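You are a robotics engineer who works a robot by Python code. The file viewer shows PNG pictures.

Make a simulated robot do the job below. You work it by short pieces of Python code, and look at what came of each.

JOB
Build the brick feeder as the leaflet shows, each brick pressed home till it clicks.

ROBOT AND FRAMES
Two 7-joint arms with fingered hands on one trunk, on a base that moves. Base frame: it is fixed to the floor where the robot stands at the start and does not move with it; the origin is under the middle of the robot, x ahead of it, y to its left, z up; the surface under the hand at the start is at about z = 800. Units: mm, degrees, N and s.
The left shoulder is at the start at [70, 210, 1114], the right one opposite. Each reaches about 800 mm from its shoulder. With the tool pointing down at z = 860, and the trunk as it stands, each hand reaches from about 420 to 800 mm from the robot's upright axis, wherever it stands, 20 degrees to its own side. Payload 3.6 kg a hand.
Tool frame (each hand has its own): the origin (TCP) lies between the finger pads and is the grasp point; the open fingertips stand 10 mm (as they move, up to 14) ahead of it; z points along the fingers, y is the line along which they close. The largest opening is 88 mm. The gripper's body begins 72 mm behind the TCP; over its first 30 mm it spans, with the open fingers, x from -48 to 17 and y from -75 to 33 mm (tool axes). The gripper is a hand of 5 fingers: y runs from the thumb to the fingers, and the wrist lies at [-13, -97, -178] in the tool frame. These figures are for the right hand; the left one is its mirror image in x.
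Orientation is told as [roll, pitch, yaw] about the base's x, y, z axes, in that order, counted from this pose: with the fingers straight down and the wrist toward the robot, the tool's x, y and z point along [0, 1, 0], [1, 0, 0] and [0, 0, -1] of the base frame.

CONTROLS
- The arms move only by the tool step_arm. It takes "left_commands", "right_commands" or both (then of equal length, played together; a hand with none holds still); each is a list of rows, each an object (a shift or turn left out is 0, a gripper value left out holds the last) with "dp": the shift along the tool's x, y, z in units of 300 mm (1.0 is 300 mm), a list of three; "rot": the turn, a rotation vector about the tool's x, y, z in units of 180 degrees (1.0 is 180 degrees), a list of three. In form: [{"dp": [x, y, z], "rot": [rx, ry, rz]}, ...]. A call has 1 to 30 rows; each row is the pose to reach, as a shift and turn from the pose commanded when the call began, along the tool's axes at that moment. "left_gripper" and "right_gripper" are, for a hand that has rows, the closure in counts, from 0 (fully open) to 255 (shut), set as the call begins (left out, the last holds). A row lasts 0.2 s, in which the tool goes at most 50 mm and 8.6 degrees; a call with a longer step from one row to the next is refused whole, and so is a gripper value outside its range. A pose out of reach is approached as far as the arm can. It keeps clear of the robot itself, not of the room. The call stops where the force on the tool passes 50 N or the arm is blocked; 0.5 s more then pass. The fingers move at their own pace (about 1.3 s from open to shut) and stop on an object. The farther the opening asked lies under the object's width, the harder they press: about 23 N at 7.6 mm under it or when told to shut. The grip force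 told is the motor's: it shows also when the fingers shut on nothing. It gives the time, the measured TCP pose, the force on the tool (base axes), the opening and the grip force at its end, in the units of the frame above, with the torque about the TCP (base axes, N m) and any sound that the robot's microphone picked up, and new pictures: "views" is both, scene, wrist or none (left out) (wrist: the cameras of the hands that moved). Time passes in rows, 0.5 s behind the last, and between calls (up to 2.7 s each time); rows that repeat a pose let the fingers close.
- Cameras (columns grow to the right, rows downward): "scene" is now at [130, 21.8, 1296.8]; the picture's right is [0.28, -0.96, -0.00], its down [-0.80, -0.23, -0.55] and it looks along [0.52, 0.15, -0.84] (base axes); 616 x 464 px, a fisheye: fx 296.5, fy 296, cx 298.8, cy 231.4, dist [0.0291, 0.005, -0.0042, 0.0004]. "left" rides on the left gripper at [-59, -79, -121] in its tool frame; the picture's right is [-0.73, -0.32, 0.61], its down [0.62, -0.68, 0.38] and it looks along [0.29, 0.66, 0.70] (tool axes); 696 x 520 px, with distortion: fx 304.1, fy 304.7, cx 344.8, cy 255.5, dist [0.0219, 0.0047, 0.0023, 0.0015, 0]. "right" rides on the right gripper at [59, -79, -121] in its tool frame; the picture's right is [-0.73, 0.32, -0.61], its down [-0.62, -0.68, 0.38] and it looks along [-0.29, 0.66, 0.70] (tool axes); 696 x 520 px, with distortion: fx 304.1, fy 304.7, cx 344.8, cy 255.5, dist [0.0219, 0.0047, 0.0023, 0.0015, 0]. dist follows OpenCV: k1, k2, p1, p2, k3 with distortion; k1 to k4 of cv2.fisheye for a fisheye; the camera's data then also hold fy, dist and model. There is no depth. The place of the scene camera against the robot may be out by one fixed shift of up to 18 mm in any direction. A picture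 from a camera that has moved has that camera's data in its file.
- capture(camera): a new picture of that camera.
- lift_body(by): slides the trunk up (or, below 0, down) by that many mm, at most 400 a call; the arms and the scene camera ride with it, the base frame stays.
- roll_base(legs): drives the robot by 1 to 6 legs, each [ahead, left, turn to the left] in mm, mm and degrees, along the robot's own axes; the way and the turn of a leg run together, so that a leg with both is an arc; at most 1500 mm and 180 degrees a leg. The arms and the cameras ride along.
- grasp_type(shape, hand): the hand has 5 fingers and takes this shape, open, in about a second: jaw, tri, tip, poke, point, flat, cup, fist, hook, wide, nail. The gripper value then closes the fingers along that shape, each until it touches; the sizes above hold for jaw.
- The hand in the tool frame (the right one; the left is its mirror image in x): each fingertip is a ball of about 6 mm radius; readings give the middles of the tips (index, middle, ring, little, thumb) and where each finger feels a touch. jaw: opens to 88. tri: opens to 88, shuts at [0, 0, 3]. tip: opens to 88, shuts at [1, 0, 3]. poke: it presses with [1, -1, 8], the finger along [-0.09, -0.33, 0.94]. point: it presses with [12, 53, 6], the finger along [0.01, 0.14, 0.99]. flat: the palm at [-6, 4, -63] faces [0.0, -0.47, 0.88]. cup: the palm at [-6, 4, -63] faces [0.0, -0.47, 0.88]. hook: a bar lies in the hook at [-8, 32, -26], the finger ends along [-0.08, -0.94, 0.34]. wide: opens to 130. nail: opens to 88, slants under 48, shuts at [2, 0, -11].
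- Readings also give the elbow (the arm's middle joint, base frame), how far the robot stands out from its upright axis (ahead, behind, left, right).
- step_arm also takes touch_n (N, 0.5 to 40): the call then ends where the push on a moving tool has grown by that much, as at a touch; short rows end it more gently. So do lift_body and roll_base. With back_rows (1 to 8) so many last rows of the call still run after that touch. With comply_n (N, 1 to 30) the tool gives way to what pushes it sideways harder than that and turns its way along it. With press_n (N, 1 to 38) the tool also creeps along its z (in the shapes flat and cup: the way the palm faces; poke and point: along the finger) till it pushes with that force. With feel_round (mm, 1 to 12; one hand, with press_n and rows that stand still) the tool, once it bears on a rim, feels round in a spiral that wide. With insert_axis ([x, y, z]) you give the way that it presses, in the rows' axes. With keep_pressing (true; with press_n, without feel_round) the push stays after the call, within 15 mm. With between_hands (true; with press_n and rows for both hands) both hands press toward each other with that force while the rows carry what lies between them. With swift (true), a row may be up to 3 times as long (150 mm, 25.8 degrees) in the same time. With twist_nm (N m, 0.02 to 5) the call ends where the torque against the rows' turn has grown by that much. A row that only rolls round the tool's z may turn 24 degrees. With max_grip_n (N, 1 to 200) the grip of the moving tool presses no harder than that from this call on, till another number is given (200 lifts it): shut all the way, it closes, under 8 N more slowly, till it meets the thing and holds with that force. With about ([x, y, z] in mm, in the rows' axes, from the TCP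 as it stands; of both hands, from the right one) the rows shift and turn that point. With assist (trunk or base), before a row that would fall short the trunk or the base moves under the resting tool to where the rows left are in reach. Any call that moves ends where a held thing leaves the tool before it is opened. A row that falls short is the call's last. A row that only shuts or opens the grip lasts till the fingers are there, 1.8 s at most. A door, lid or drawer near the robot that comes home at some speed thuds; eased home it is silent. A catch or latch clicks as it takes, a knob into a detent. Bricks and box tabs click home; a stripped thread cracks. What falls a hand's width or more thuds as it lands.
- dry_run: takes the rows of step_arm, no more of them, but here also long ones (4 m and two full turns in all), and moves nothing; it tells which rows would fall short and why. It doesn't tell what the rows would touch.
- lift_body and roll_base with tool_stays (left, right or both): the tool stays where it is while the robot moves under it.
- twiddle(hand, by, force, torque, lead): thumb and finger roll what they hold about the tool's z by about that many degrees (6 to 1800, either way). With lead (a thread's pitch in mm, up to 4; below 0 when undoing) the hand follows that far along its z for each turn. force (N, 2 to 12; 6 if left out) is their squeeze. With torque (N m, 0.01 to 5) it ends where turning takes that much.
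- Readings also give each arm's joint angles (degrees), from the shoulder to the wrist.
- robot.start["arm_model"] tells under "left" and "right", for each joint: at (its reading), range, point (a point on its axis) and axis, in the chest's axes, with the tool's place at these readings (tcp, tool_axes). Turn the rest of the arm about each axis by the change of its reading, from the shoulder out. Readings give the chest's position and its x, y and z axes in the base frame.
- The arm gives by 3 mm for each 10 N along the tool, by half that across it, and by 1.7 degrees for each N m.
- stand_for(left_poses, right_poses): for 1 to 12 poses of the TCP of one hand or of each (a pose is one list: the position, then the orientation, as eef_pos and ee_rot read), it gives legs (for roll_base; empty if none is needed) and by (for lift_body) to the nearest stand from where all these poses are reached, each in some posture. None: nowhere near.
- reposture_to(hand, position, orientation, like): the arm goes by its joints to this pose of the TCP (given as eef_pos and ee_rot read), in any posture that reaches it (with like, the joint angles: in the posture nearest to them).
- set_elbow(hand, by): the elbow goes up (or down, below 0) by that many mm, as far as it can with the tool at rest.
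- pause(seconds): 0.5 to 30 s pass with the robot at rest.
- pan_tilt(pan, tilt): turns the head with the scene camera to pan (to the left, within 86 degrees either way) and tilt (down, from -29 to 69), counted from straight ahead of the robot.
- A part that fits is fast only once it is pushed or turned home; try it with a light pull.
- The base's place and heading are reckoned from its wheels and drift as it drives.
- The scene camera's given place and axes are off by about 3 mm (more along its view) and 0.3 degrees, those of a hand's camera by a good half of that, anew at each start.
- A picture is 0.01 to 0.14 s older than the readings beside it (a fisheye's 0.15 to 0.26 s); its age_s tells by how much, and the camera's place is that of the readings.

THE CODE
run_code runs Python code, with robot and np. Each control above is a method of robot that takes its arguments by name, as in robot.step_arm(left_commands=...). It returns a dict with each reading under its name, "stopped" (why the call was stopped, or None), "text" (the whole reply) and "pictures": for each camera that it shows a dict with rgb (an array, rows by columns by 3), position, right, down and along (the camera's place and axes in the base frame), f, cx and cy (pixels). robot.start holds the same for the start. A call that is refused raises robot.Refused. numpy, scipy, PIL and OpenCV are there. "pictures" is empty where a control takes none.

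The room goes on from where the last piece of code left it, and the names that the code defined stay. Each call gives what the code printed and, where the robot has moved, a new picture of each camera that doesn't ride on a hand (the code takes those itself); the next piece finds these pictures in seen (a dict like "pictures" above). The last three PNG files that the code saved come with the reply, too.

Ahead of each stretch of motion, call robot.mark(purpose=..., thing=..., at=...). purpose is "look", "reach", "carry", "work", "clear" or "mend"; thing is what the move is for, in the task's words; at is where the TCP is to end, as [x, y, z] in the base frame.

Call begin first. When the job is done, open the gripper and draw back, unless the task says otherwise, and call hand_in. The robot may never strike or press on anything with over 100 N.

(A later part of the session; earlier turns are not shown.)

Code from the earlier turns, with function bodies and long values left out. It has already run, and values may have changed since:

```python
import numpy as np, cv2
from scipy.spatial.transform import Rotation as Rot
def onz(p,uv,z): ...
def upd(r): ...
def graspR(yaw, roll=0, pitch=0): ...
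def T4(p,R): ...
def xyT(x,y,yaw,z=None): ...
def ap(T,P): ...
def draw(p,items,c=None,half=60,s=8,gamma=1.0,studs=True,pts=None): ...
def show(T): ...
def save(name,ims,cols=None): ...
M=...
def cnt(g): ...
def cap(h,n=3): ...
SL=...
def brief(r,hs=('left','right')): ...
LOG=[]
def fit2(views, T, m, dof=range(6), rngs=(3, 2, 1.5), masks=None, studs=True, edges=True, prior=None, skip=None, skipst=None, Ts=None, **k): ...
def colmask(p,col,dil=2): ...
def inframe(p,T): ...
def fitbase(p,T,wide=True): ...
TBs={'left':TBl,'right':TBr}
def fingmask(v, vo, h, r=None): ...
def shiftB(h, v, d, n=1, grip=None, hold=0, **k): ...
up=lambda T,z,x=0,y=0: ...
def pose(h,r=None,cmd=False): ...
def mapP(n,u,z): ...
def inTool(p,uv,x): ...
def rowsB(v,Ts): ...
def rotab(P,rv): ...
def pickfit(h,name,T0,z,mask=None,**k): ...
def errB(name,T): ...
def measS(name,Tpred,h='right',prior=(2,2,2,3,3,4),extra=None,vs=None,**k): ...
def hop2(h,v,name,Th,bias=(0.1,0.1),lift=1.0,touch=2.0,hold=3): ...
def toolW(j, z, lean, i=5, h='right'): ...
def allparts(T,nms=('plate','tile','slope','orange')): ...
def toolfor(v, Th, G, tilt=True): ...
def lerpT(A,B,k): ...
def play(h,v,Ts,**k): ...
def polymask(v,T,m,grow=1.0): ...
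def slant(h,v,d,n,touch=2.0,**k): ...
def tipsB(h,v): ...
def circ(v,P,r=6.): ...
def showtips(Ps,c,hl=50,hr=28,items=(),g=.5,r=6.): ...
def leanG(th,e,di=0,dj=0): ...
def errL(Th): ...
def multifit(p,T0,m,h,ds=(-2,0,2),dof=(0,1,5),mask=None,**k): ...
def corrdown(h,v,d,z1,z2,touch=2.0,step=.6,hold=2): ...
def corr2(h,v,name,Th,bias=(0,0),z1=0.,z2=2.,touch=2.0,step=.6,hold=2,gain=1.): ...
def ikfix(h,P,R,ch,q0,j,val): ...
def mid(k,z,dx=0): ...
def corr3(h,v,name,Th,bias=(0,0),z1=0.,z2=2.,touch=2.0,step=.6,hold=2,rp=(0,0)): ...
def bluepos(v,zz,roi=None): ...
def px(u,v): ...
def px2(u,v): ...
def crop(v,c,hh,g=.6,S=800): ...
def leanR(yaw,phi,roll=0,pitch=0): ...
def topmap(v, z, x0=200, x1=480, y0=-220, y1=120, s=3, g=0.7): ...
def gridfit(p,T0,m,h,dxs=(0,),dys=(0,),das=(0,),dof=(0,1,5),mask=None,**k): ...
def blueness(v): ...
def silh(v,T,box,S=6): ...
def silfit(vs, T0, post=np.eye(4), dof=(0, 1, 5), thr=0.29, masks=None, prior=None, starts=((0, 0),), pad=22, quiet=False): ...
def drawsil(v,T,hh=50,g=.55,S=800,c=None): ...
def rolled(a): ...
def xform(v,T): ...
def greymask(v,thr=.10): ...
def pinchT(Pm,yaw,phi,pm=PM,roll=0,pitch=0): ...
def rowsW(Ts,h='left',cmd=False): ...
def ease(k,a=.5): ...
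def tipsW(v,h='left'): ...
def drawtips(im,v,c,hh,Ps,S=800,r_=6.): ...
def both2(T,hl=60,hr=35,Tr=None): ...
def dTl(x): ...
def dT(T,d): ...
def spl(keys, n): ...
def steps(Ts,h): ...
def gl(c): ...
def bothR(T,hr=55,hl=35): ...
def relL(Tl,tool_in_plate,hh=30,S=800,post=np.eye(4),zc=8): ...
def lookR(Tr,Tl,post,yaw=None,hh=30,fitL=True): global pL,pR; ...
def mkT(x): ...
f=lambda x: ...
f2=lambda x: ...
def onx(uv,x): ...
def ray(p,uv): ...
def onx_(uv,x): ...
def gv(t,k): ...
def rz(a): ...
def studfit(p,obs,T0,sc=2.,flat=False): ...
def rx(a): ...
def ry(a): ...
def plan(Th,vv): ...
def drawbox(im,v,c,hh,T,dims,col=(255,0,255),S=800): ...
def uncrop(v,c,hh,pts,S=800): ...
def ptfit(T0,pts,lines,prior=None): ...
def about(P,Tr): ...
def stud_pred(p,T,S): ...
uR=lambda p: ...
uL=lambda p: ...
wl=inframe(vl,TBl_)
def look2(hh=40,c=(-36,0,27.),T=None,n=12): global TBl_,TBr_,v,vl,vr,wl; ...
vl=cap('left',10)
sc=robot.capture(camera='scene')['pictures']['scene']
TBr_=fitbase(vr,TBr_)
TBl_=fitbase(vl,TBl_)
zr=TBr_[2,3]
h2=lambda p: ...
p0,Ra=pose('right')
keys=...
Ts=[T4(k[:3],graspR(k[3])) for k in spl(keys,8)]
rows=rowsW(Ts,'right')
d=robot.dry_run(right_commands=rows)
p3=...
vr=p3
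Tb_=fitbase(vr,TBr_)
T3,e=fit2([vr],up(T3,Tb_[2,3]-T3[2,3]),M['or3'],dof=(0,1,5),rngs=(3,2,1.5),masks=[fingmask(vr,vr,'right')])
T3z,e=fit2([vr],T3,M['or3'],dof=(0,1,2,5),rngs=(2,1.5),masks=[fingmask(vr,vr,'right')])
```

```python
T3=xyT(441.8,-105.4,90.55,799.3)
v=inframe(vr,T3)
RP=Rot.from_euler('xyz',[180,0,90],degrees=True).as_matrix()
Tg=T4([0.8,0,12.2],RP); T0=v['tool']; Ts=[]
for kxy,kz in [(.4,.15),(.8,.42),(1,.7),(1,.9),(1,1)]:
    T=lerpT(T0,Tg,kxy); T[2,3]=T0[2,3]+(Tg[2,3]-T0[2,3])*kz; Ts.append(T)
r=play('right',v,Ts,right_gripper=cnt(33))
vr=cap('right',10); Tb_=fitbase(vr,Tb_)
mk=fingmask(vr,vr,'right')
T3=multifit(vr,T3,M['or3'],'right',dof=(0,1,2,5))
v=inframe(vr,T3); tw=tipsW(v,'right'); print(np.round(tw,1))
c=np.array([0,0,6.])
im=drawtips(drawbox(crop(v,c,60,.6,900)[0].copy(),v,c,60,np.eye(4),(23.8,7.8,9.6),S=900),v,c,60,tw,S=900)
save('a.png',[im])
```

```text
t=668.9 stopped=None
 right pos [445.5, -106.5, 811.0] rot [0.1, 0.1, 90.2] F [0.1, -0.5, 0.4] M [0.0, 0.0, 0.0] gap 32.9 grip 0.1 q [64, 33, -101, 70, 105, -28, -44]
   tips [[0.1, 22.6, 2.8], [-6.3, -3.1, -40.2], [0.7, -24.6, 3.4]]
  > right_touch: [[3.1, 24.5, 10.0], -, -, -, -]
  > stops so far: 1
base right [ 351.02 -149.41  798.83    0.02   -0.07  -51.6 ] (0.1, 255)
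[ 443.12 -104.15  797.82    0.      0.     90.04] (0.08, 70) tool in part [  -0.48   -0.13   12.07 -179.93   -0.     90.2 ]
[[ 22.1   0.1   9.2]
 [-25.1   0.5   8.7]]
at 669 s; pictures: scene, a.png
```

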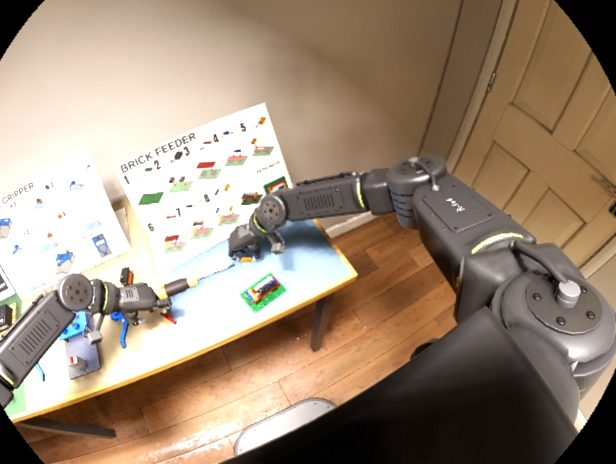

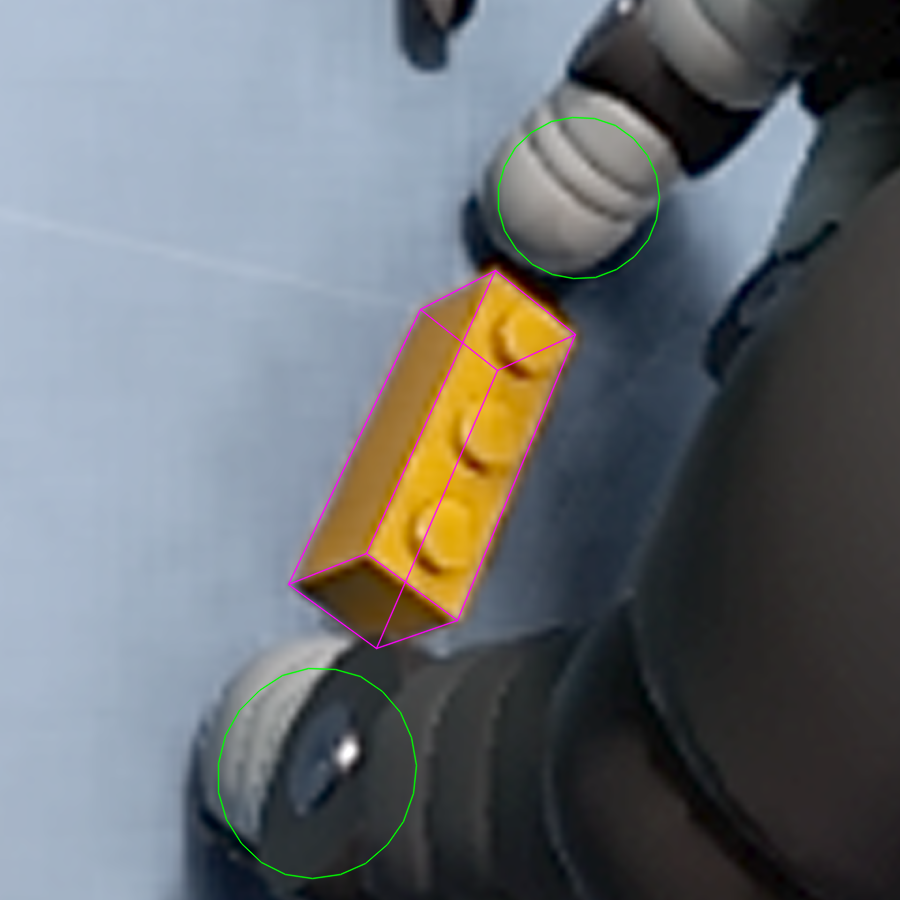

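```python
r=shiftB('right',v,(0.6,0,0.4),n=1,hold=3,grip=255,max_grip_n=7)
vr=cap('right',10)
T3h=multifit(vr,T3,M['or3'],'right',dof=(0,1,2,5))
v=inframe(vr,T3h); tw=tipsW(v,'right'); print(np.round(tw,1))
im=drawtips(drawbox(crop(v,c,60,.6,900)[0].copy(),v,c,60,np.eye(4),(23.8,7.8,9.6),S=900),v,c,60,tw,S=900)
save('a.png',[im,crop(v,c,60,.6,900)[0]])
```

```text
t=670.3 stopped=None
 right pos [445.6, -106.7, 811.1] rot [0.0, 0.1, 90.1] F [-0.7, 0.3, 0.8] M [0.03, -0.06, 0.03] gap 19.1 grip 7.1 q [64, 33, -101, 70, 105, -28, -44]
   tips [[-1.3, 15.5, 2.8], [-6.9, -2.9, -44.4], [0.1, -15.1, 1.0]]
  > right_mean force: [-0.08, -0.25, 1.15]
  > right_touch: [[0.4, 12.5, 4.5], -, -, -, [-0.4, -10.5, 3.1]]
  > stops so far: 1
[ 443.6  -102.33  797.1     0.      0.     90.65] (0.1, 42) tool in part [  -2.48    0.27   12.94 -179.91    0.06   89.53]
[[ 13.   -1.2  10.1]
 [-17.6   0.5  12. ]]
at 670 s; pictures: scene, a.png
```

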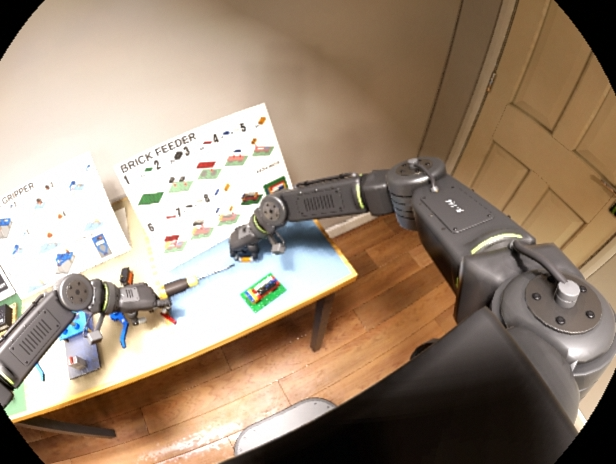

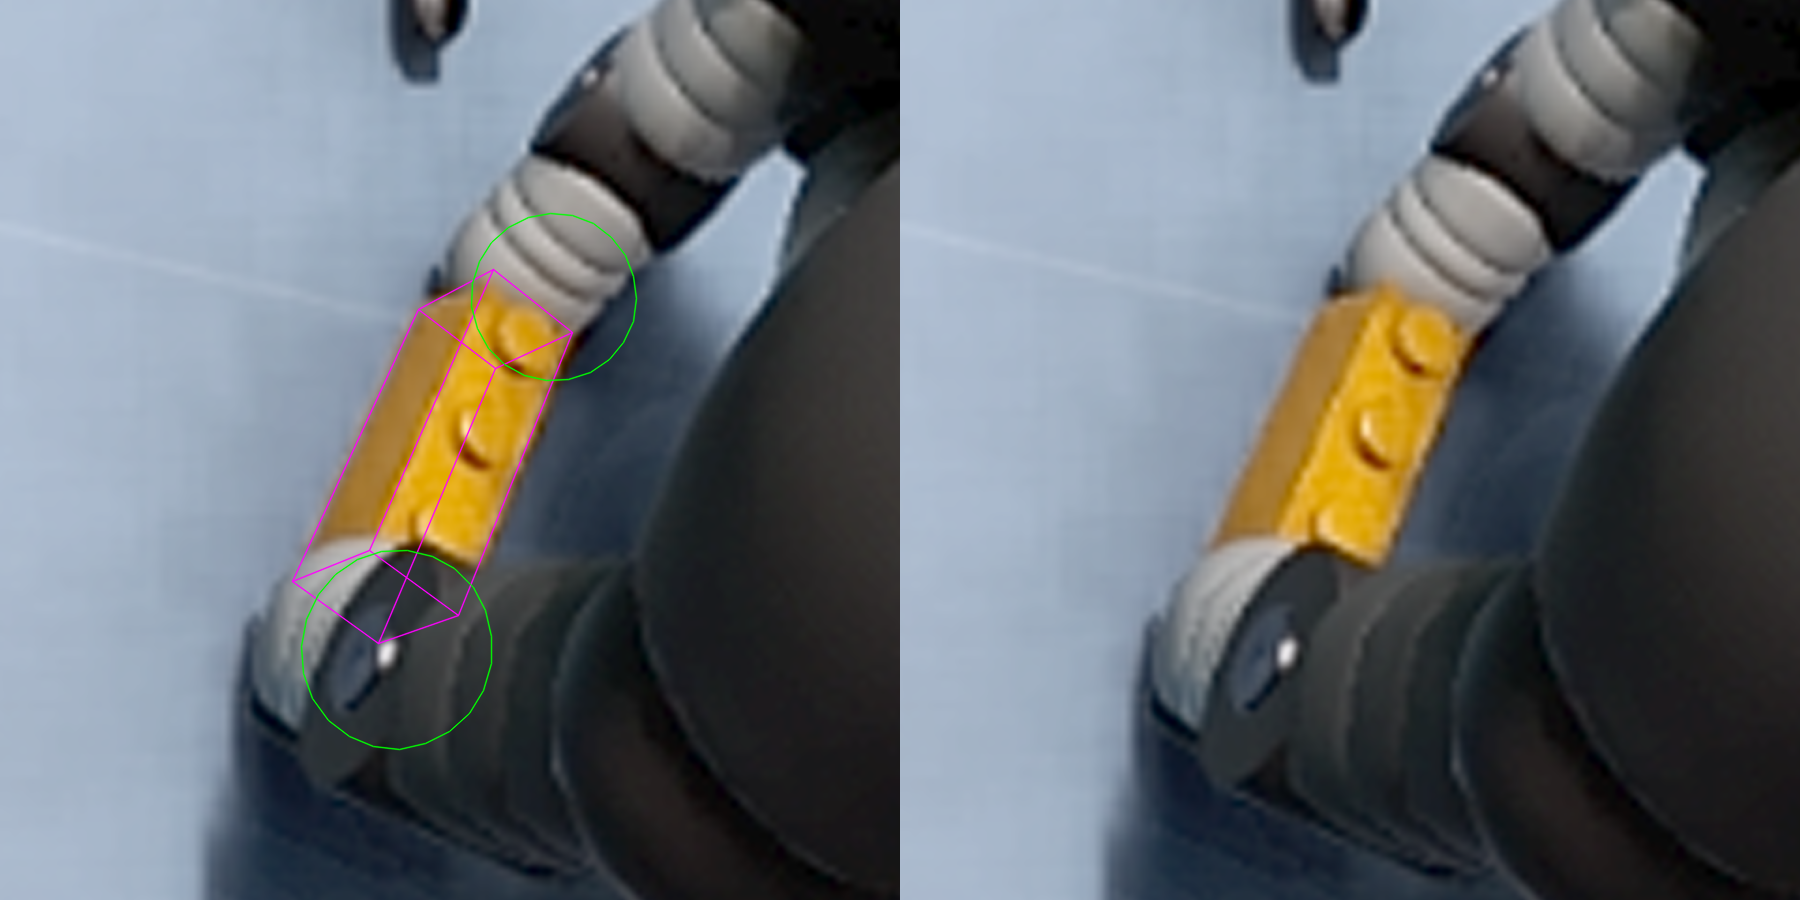

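```python
prev={'left':0,'right':0}
for t in LOG:
    for h in ('left','right'):
        sh=gv(t,h+'_shape')
        if sh and ('tip' in sh or 'tri' in sh):
            gf_=float(gv(t,h+'_grasp_force')); g=float(gv(t,h+'_finger_gap'))
            if gf_>4 and g>10:
                prev[h]+=1
                if prev[h]<=2:
                    tp=gv(t,h+'_fingertips'); print(gv(t,'time'),h,gv(t,h+'_eef_pos'),'gap',g,'gf',gf_,gv(t,h+'_touch'),'|',tp[:19],tp[-20:])
            else: prev[h]=0
```

```text
88.3 left [249.8, 77.7, 811.5] gap 12.2 gf 6.9 [[-0.1, 7.6, 2.9], -, -, -, [0.2, -6.9, 1.5]] | [[0.0, 11.9, 3.0],  , [0.0, -12.4, 2.1]]
91.3 left [354.7, -125.3, 826.4] gap 12.2 gf 7.0 [[-0.5, 7.8, 3.5], -, -, -, [0.3, -7.3, 2.0]] | [[0.0, 11.9, 3.0],  , [0.0, -12.4, 2.1]]
225.0 right [703.6, 157.7, 810.6] gap 10.6 gf 7.1 [[1.0, 8.1, 3.0], -, -, -, [0.3, -6.9, 2.9]] | [[0.6, 12.0, 4.3],  , [0.1, -11.7, 2.5]]
333.0 right [387.0, -75.8, 809.7] gap 26.2 gf 7.0 [[0.0, 15.4, 4.0], -, -, -, [-0.2, -17.6, 3.2]] | [[-0.1, 19.2, 3.5],  [-0.5, -21.1, 3.1]]
335.3 right [333.8, -125.6, 834.0] gap 25.6 gf 7.1 [[-0.1, 15.7, 2.8], -, -, -, [0.3, -15.4, 3.4]] | [[-0.1, 19.2, 3.5],  [-0.5, -21.1, 3.1]]
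438.9 left [59.0, 389.1, 811.2] gap 42.6 gf 6.2 [[-0.2, 22.1, 2.7], -, -, -, [-0.3, -25.1, 2.9]] | [[-0.2, 26.4, 3.1],  [-0.1, -29.7, 2.0]]
444.4 left [338.8, -167.9, 844.8] gap 41.3 gf 6.6 [[1.3, 21.2, 3.9], -, -, -, [-0.2, -25.1, 3.3]] | [[0.1, 25.8, 3.9],   [-0.1, -29.7, 2.0]]
471.3 left [322.8, 169.6, 813.4] gap 41.5 gf 6.9 [[0.0, 22.8, 3.5], -, -, -, [-0.1, -25.4, 4.1]] | [[-0.1, 25.0, 4.2],  [-0.1, -29.1, 2.2]]
471.3 left [322.8, 169.6, 813.4] gap 41.5 gf 6.9 [[0.0, 22.8, 3.5], -, -, -, [-0.1, -25.4, 4.1]] | [[-0.1, 25.0, 4.2],  [-0.1, -29.1, 2.2]]
478.5 left [320.2, 167.0, 810.3] gap 44.6 gf 6.6 [[0.0, 23.8, 4.2], -, -, -, [-0.4, -24.5, 3.1]] | [[0.4, 27.7, 4.6],  , [0.2, -29.8, 3.1]]
482.7 left [352.3, -154.0, 852.9] gap 42.1 gf 7.1 [[-1.5, 24.0, 3.6], -, -, -, [-0.7, -23.3, 2.6]] | [[-0.9, 27.0, 3.5],  [-0.9, -28.8, 3.1]]
663.8 right [327.0, -124.5, 836.2] gap 10.7 gf 4.8 [-, -, -, -, [1.0, -5.5, 7.0]] | [[2.4, 2.0, 0.7], [  [-1.7, -6.5, -0.8]]
670.3 right [445.6, -106.7, 811.1] gap 19.1 gf 7.1 [[0.4, 12.5, 4.5], -, -, -, [-0.4, -10.5, 3.1]] | [[-1.3, 15.5, 2.8], , [0.1, -15.1, 1.0]]
at 670 s; pictures: none, as the robot has not moved
```

```python
T3h,e=fit2([vr],up(T3h,797.9-T3h[2,3]),M['or3'],dof=(0,1,5),rngs=(2,1.5),masks=[fingmask(vr,vr,'right')])
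Th3=np.linalg.inv(vr['tool'])@T3h; print(show(Th3),e)
Tb_=fitbase(vr,Tb_); TBr_=Tb_
v=inframe(vr,Tb_); P0=v['tool']@Th3; s0=show(P0); print(s0)
x0,y0,z0,yw=s0[0],s0[1],s0[2],s0[5]
keys=[(0,x0,y0,z0,yw),(1,x0,y0,z0+5,yw-.5),(2,x0+2,y0-3,z0+16,yw-5),(3,x0+6,y0-12,z0+28,yw-12.5),(5,42,52,38,yw-28),(7,45,13,36.5,yw-43),(8,43.5,1,34.5,92.5),(9,41.5,-3.5,32.8,90),(10,40.5,-4,32,90)]
Ts=[xyT(k[0],k[1],k[3],k[2])@np.linalg.inv(Th3) for k in spl(keys,10)]
rows=rowsB(v,Ts); d=robot.dry_run(right_commands=rows); print(d['text'][:60]); print(show(Ts[-1]))
print(max(np.degrees(Rot.from_matrix(b[:3,:3]@a[:3,:3].T).magnitude()) for a,b in zip([v['tool']]+Ts,Ts)))
if d['text'].startswith('every'):
    robot.mark(purpose='carry',thing='orange 1x3 brick',at=[float(x) for x in ap(Tb_,np.array([[36,-4,39.]]))[0]])
    r=upd(robot.step_arm(right_commands=rows)); brief(r,('right',))
    vr=cap('right',10)
    save('a.png',[cv2.resize((255*(vr['rgb']/255.)**.7).astype(np.uint8),None,fx=2,fy=2,interpolation=cv2.INTER_CUBIC)])
```

```text
[   0.11    1.93   12.13 -179.94    0.09   89.43] (0.11, 42)
base right [ 351.02 -149.4   798.93    0.02   -0.07  -51.6 ] (0.11, 258)
[ 20.84 101.17  -1.09   0.06  -0.04 142.36]
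every row is in reach
right fingertips at the last pose, as 
[  40.58   -5.91   44.13 -179.91    0.06  179.43]
7.75346497764533
t=672.7 stopped=None
 right pos [372.9, -187.4, 844.3] rot [0.0, 0.2, 38.0] F [-0.1, 0.1, 0.5] M [0.01, -0.02, -0.02] gap 19.0 grip 7.2 q [52, 52, -94, 114, 15, -55, 75]
   tips [[0.8, 15.9, 3.6], [-7.6, -1.6, -48.1], [0.1, -15.1, 1.0]]
  > right_touch: [[0.1, 13.1, 3.2], -, -, -, [1.0, -11.1, 2.4]]
  > stops so far: 1
at 673 s; pictures: scene, a.png
```

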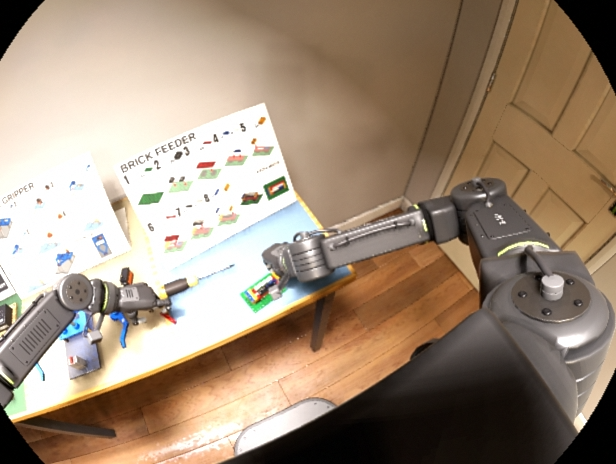

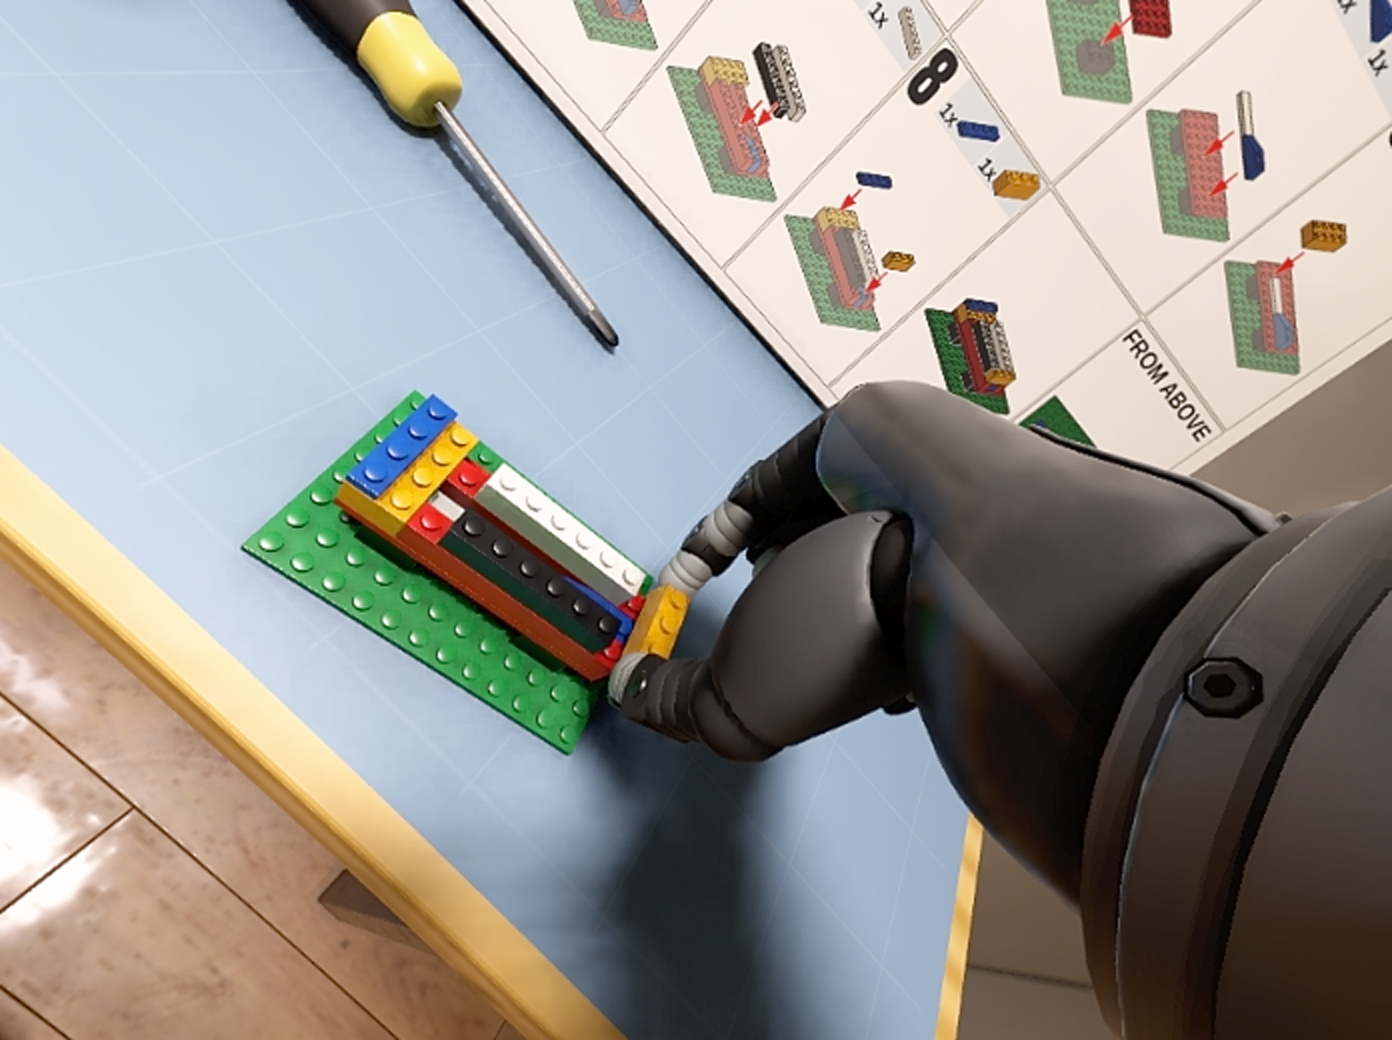

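```python
def look3(Tpred=None,hh=40,c=(34,-4,31.),n=12,fit=True):
    global vr,vl,v,wl,TBl_,TBr_,T3c
    c=np.array(c,float); vr=cap('right',n); vl=cap('left',n)
    TBl_=fitbase(vl,TBl_); wl=inframe(vl,TBl_)
    TBr_=fitbase(vr,TBr_); v=inframe(vr,TBr_); print('tool',show(v['tool']))
    Tp_=v['tool']@Th3 if Tpred is None else Tpred; T3c=Tp_
    mk=fingmask(vr,vr,'right')
    if fit:
        T3c,e=fit2([v],Tp_,M['or3'],rngs=(2.5,2,1.5),masks=[mk],prior=(Tp_,(1,1,.7,3,3,3))); print('or3 err',errB('or3',T3c),e,'pred',errB('or3',Tp_))
    for k in('black6','white'):
        T_,e=fit2([v],SL[k],M[k],dof=(0,1),rngs=(2,1.5),masks=[mk|colmask(v,'orange') if False else mk]); print(k,errB(k,T_),e)
    def ov(vv,hh):
        im=crop(vv,c,hh,.5,900)[0].copy()
        for k in('black6','white'): drawbox(im,vv,c,hh,SL[k],(47.8,7.8,9.6),(0,255,255),S=900)
        drawbox(im,vv,c,hh,T3c,(23.8,7.8,9.6),S=900); return [im,crop(vv,c,hh,.5,900)[0]]
    save('a.png',ov(v,hh)); save('b.png',ov(wl,26))
look3()
```

```text
base left [ 355.41 -151.58  799.62   -0.04   -0.17  -51.55] (0.11, 526)
base right [ 352.22 -148.5   799.53    0.05   -0.02  -51.6 ] (0.11, 366)
tool [  40.82   -7.18   45.15 -179.72    0.08  179.7 ]
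or3 err [ 4.39 -1.62  7.27  0.03  0.68  1.07] (0.11, 49) pred [ 4.74 -1.31  7.41 -0.02  0.19  0.27]
black6 [0.15 0.2  0.   0.   0.   0.  ] (0.24, 120)
white [0.15 0.16 0.   0.   0.   0.  ] (0.12, 120)
at 673 s; pictures: a.png, b.png
```

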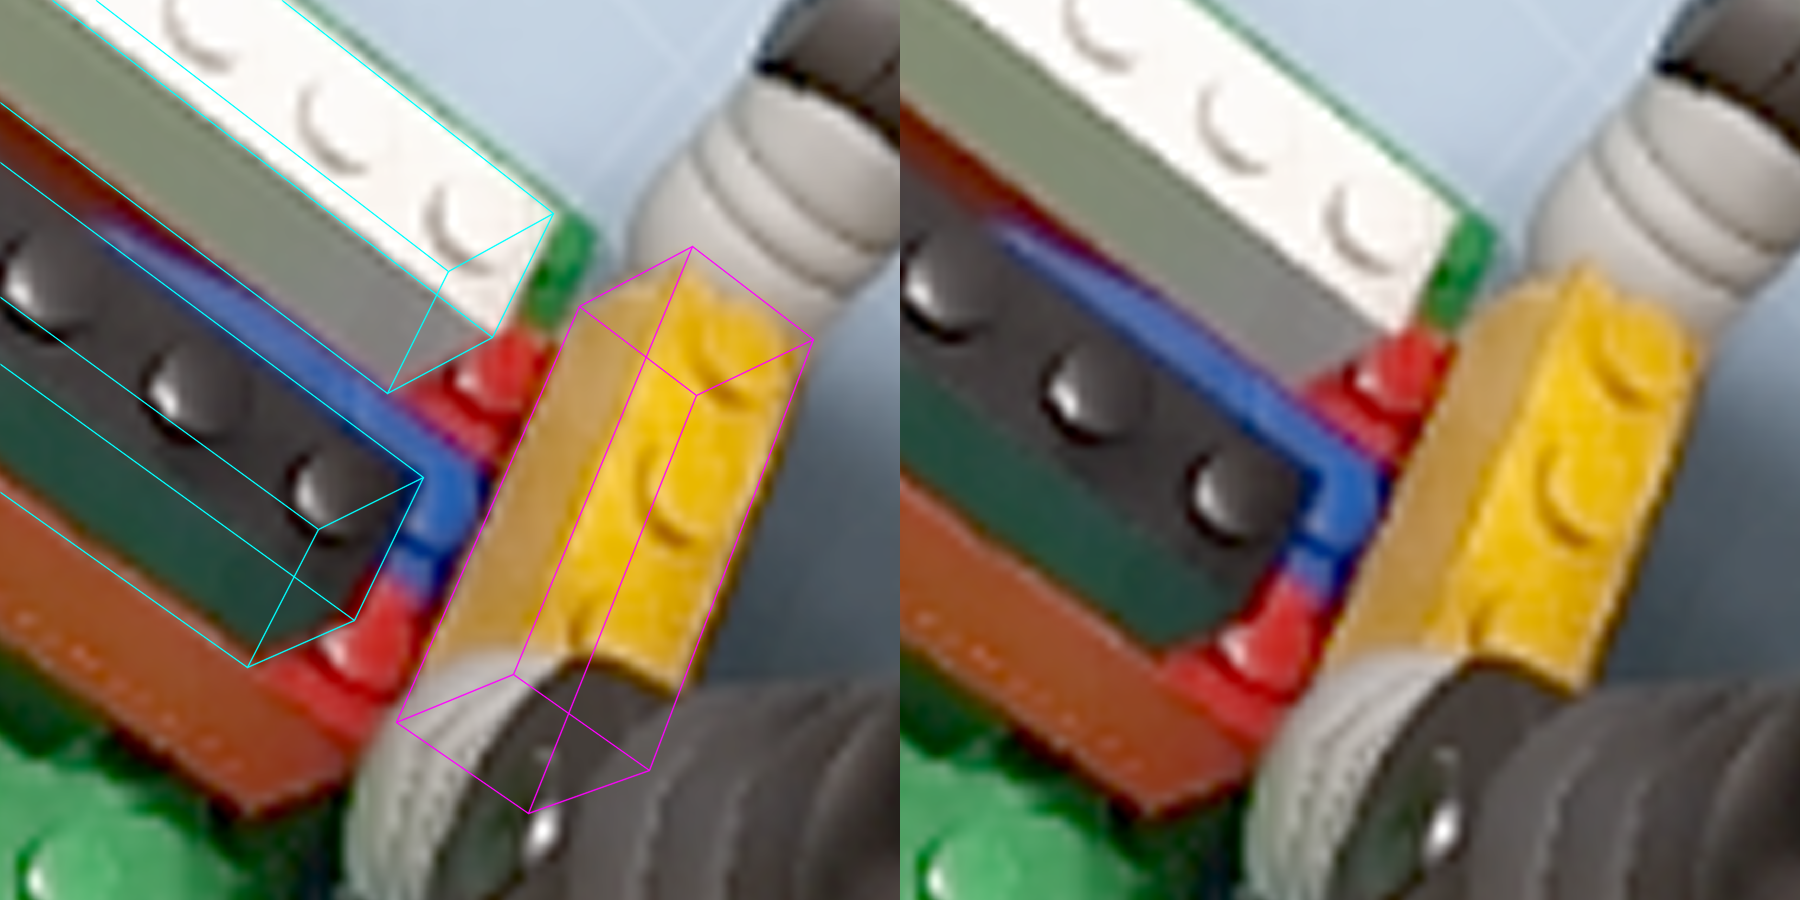

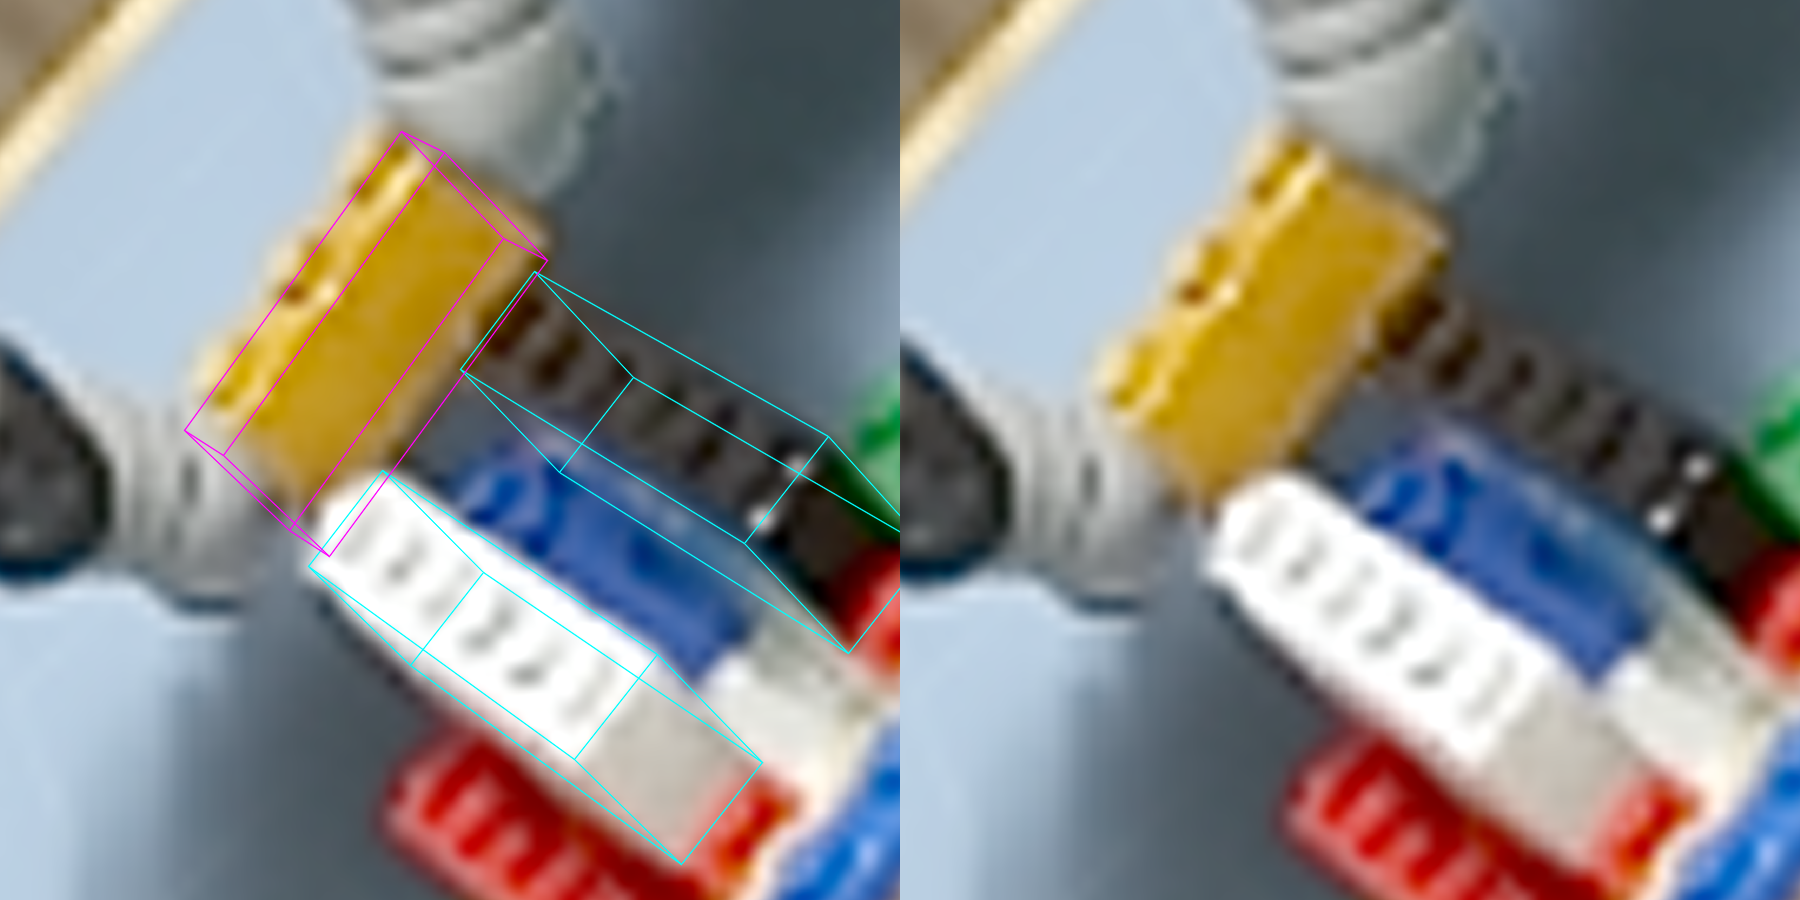

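```python
Th3=np.linalg.inv(v['tool'])@T3c
G=up(SL['or3'],3.4,1.3,0.3); Tg=G@np.linalg.inv(Th3)
Tg=T4(Tg[:3,3],Tg[:3,:3]); print(show(Tg))
r=play('right',v,[lerpT(v['tool'],Tg,.5),lerpT(v['tool'],Tg,.88),Tg])
look3()
```

```text
[ 37.7   -5.41  41.26 179.59   0.09 178.63]
t=673.6 stopped=None
 right pos [374.6, -182.0, 838.5] rot [-0.2, -0.5, 37.0] F [0.3, 0.3, -0.1] M [0.0, 0.0, -0.01] gap 19.0 grip 7.3 q [51, 50, -93, 113, 13, -56, 77]
   tips [[0.8, 15.9, 3.6], [-7.6, -1.6, -48.1], [0.1, -15.1, 1.0]]
  > right_touch: [[-0.3, 12.7, 2.6], -, -, -, [-0.3, -10.9, 3.0]]
  > stops so far: 1
base left [ 355.4  -151.44  799.71   -0.04   -0.16  -51.63] (0.12, 522)
base right [ 352.58 -148.25  798.44    0.05    0.    -51.55] (0.11, 348)
tool [ 37.36  -4.55  40.85 179.45   0.23 178.8 ]
or3 err [ 1.17  1.04  2.95 -1.02  0.73 -0.39] (0.17, 47) pred [ 0.99  1.19  2.99 -0.14 -0.14  0.17]
black6 [0.17 0.2  0.   0.   0.   0.  ] (0.28, 120)
white [0.17 0.13 0.   0.   0.   0.  ] (0.13, 120)
at 674 s; pictures: scene, a.png, b.png
```

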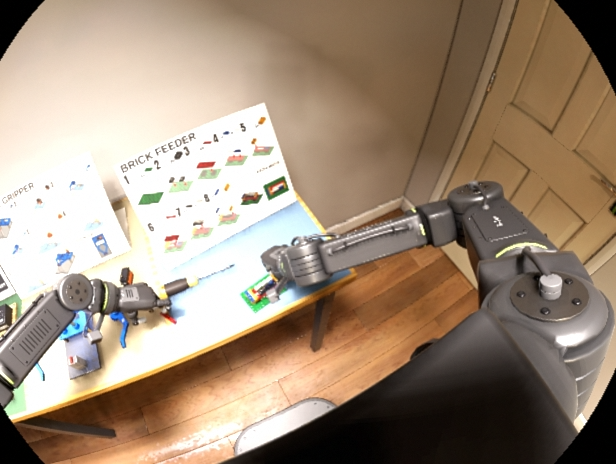

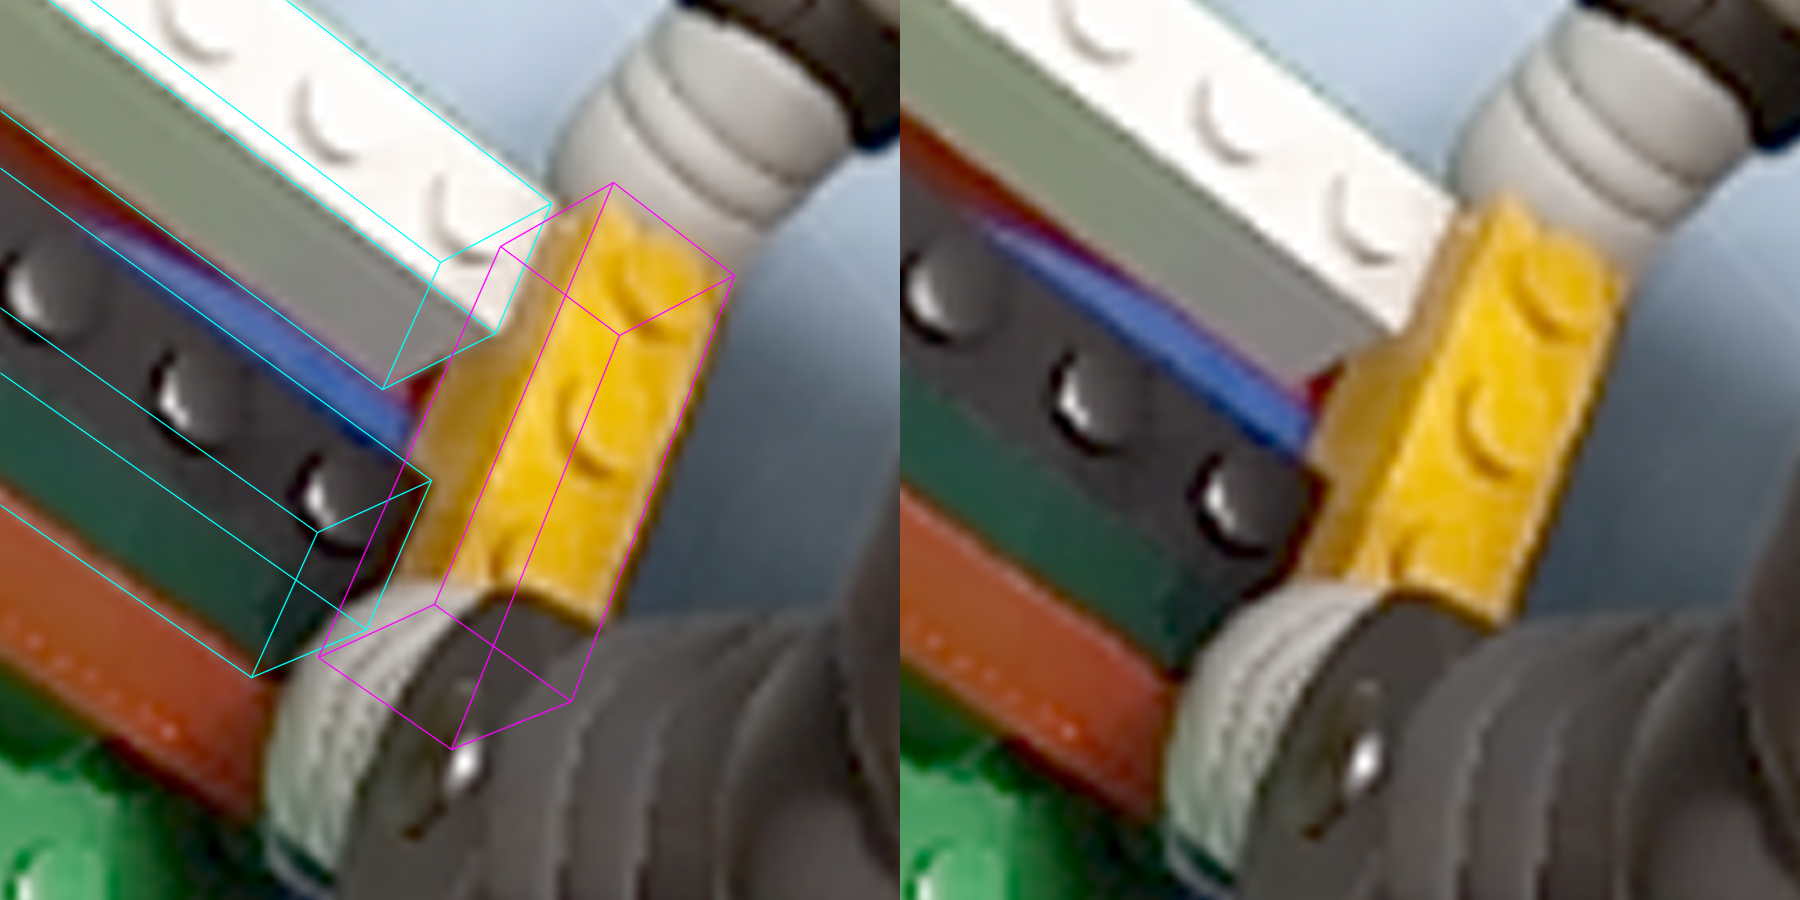

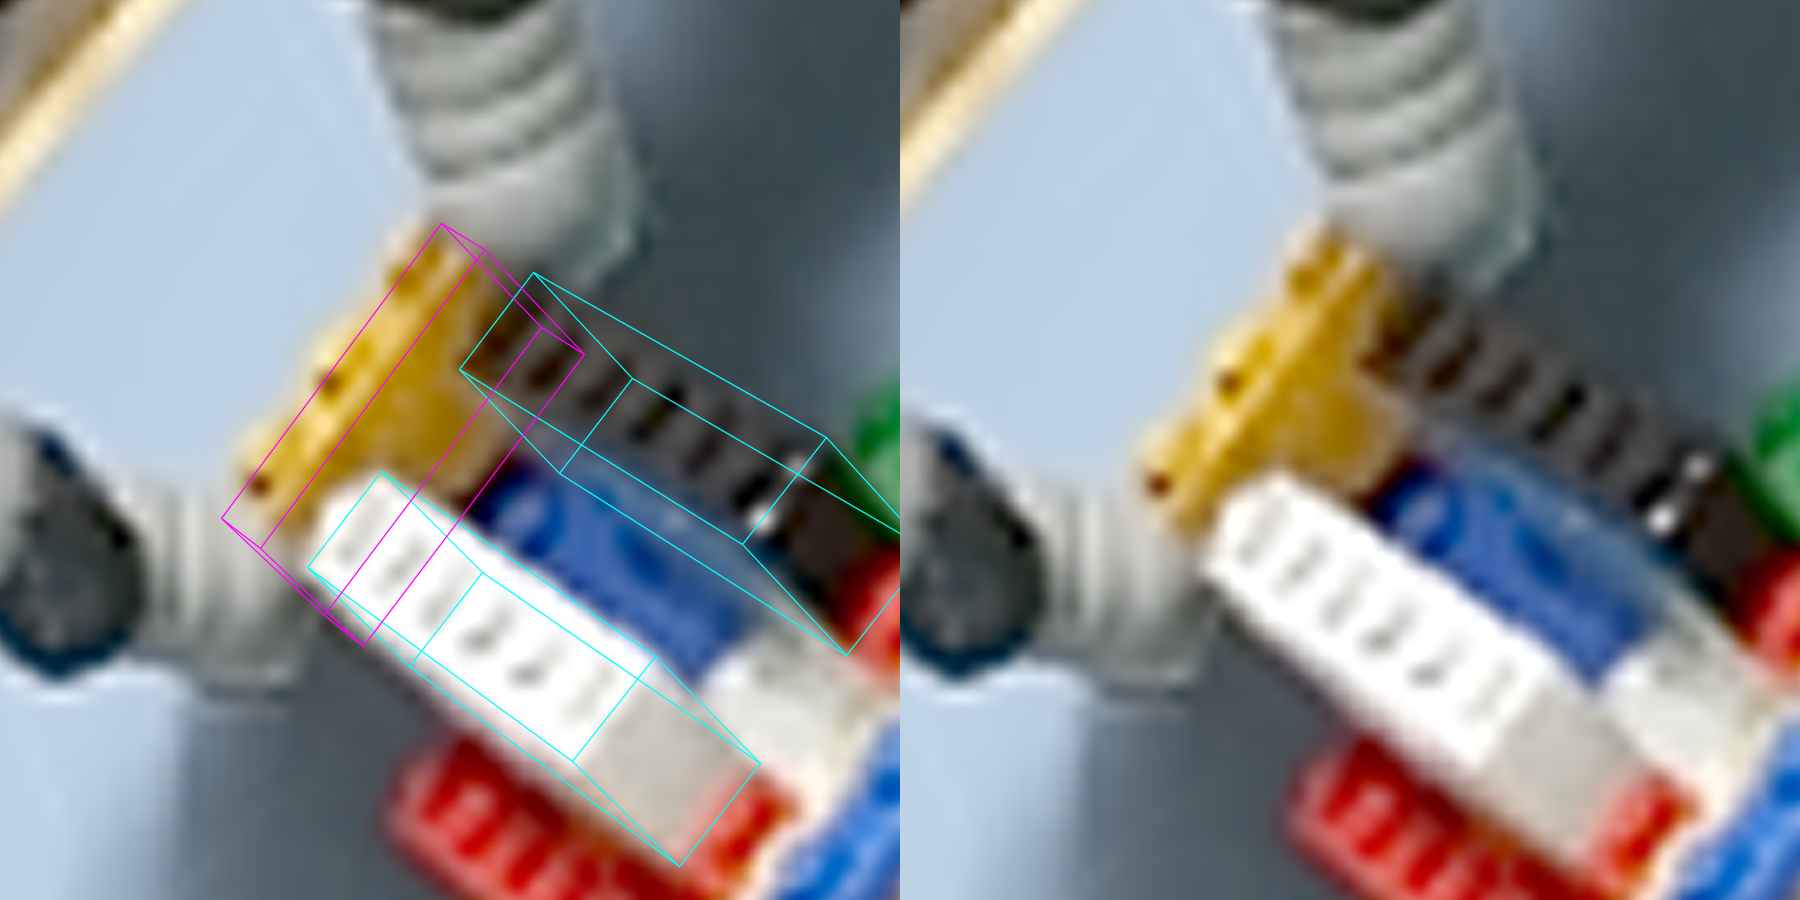

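```python
T3m=lerpT(T3c,v['tool']@Th3,.5); Th3=np.linalg.inv(v['tool'])@T3m
def Gof(di,dj,dz,roll): return T4([36+di,-4+dj,25.6+dz],np.eye(3))@ry(roll)@xyT(0,0,90,0)
Ts=[Gof(*k)@np.linalg.inv(Th3) for k in [(.8,.55,2.9,2.5),(.45,.35,2.6,5),(.15,.3,2.1,5),(-.1,.3,1.5,5),(-.25,.3,.9,5),(-.3,.3,.3,5),(-.3,.3,-.3,5)]]
r=play('right',v,Ts,touch_n=2.0,max_grip_n=3.5)
look3()
```

```text
t=675.7 stopped=None
 right pos [371.8, -182.3, 837.0] rot [5.3, -0.7, 37.0] F [-0.5, -0.4, 1.8] M [-0.01, 0.01, -0.01] gap 19.9 grip 3.9 q [50, 52, -92, 112, 15, -49, 78]
   tips [[-0.2, 16.3, 2.5], [-6.6, -2.7, -46.5], [1.0, -16.1, 2.8]]
  > right_touch: [[0.0, 12.3, 3.0], -, -, -, [0.4, -10.7, 2.9]]
  > stops so far: 1
base left [ 354.89 -150.43  799.74   -0.04   -0.18  -52.99] (0.11, 526)
base right [ 351.67 -147.64  799.8     0.03   -0.04  -52.94] (0.12, 326)
tool [  37.93   -4.96   38.08  179.37   -5.17 -179.86]
or3 err [ 0.66  0.83  0.4   3.85 -0.12 -0.21] (0.12, 50) pred [0.45 0.71 0.29 4.82 0.12 1.25]
black6 [0.12 0.26 0.   0.   0.   0.  ] (0.28, 120)
white [0.08 0.17 0.   0.   0.   0.  ] (0.13, 120)
at 676 s; pictures: scene, a.png, b.png
```

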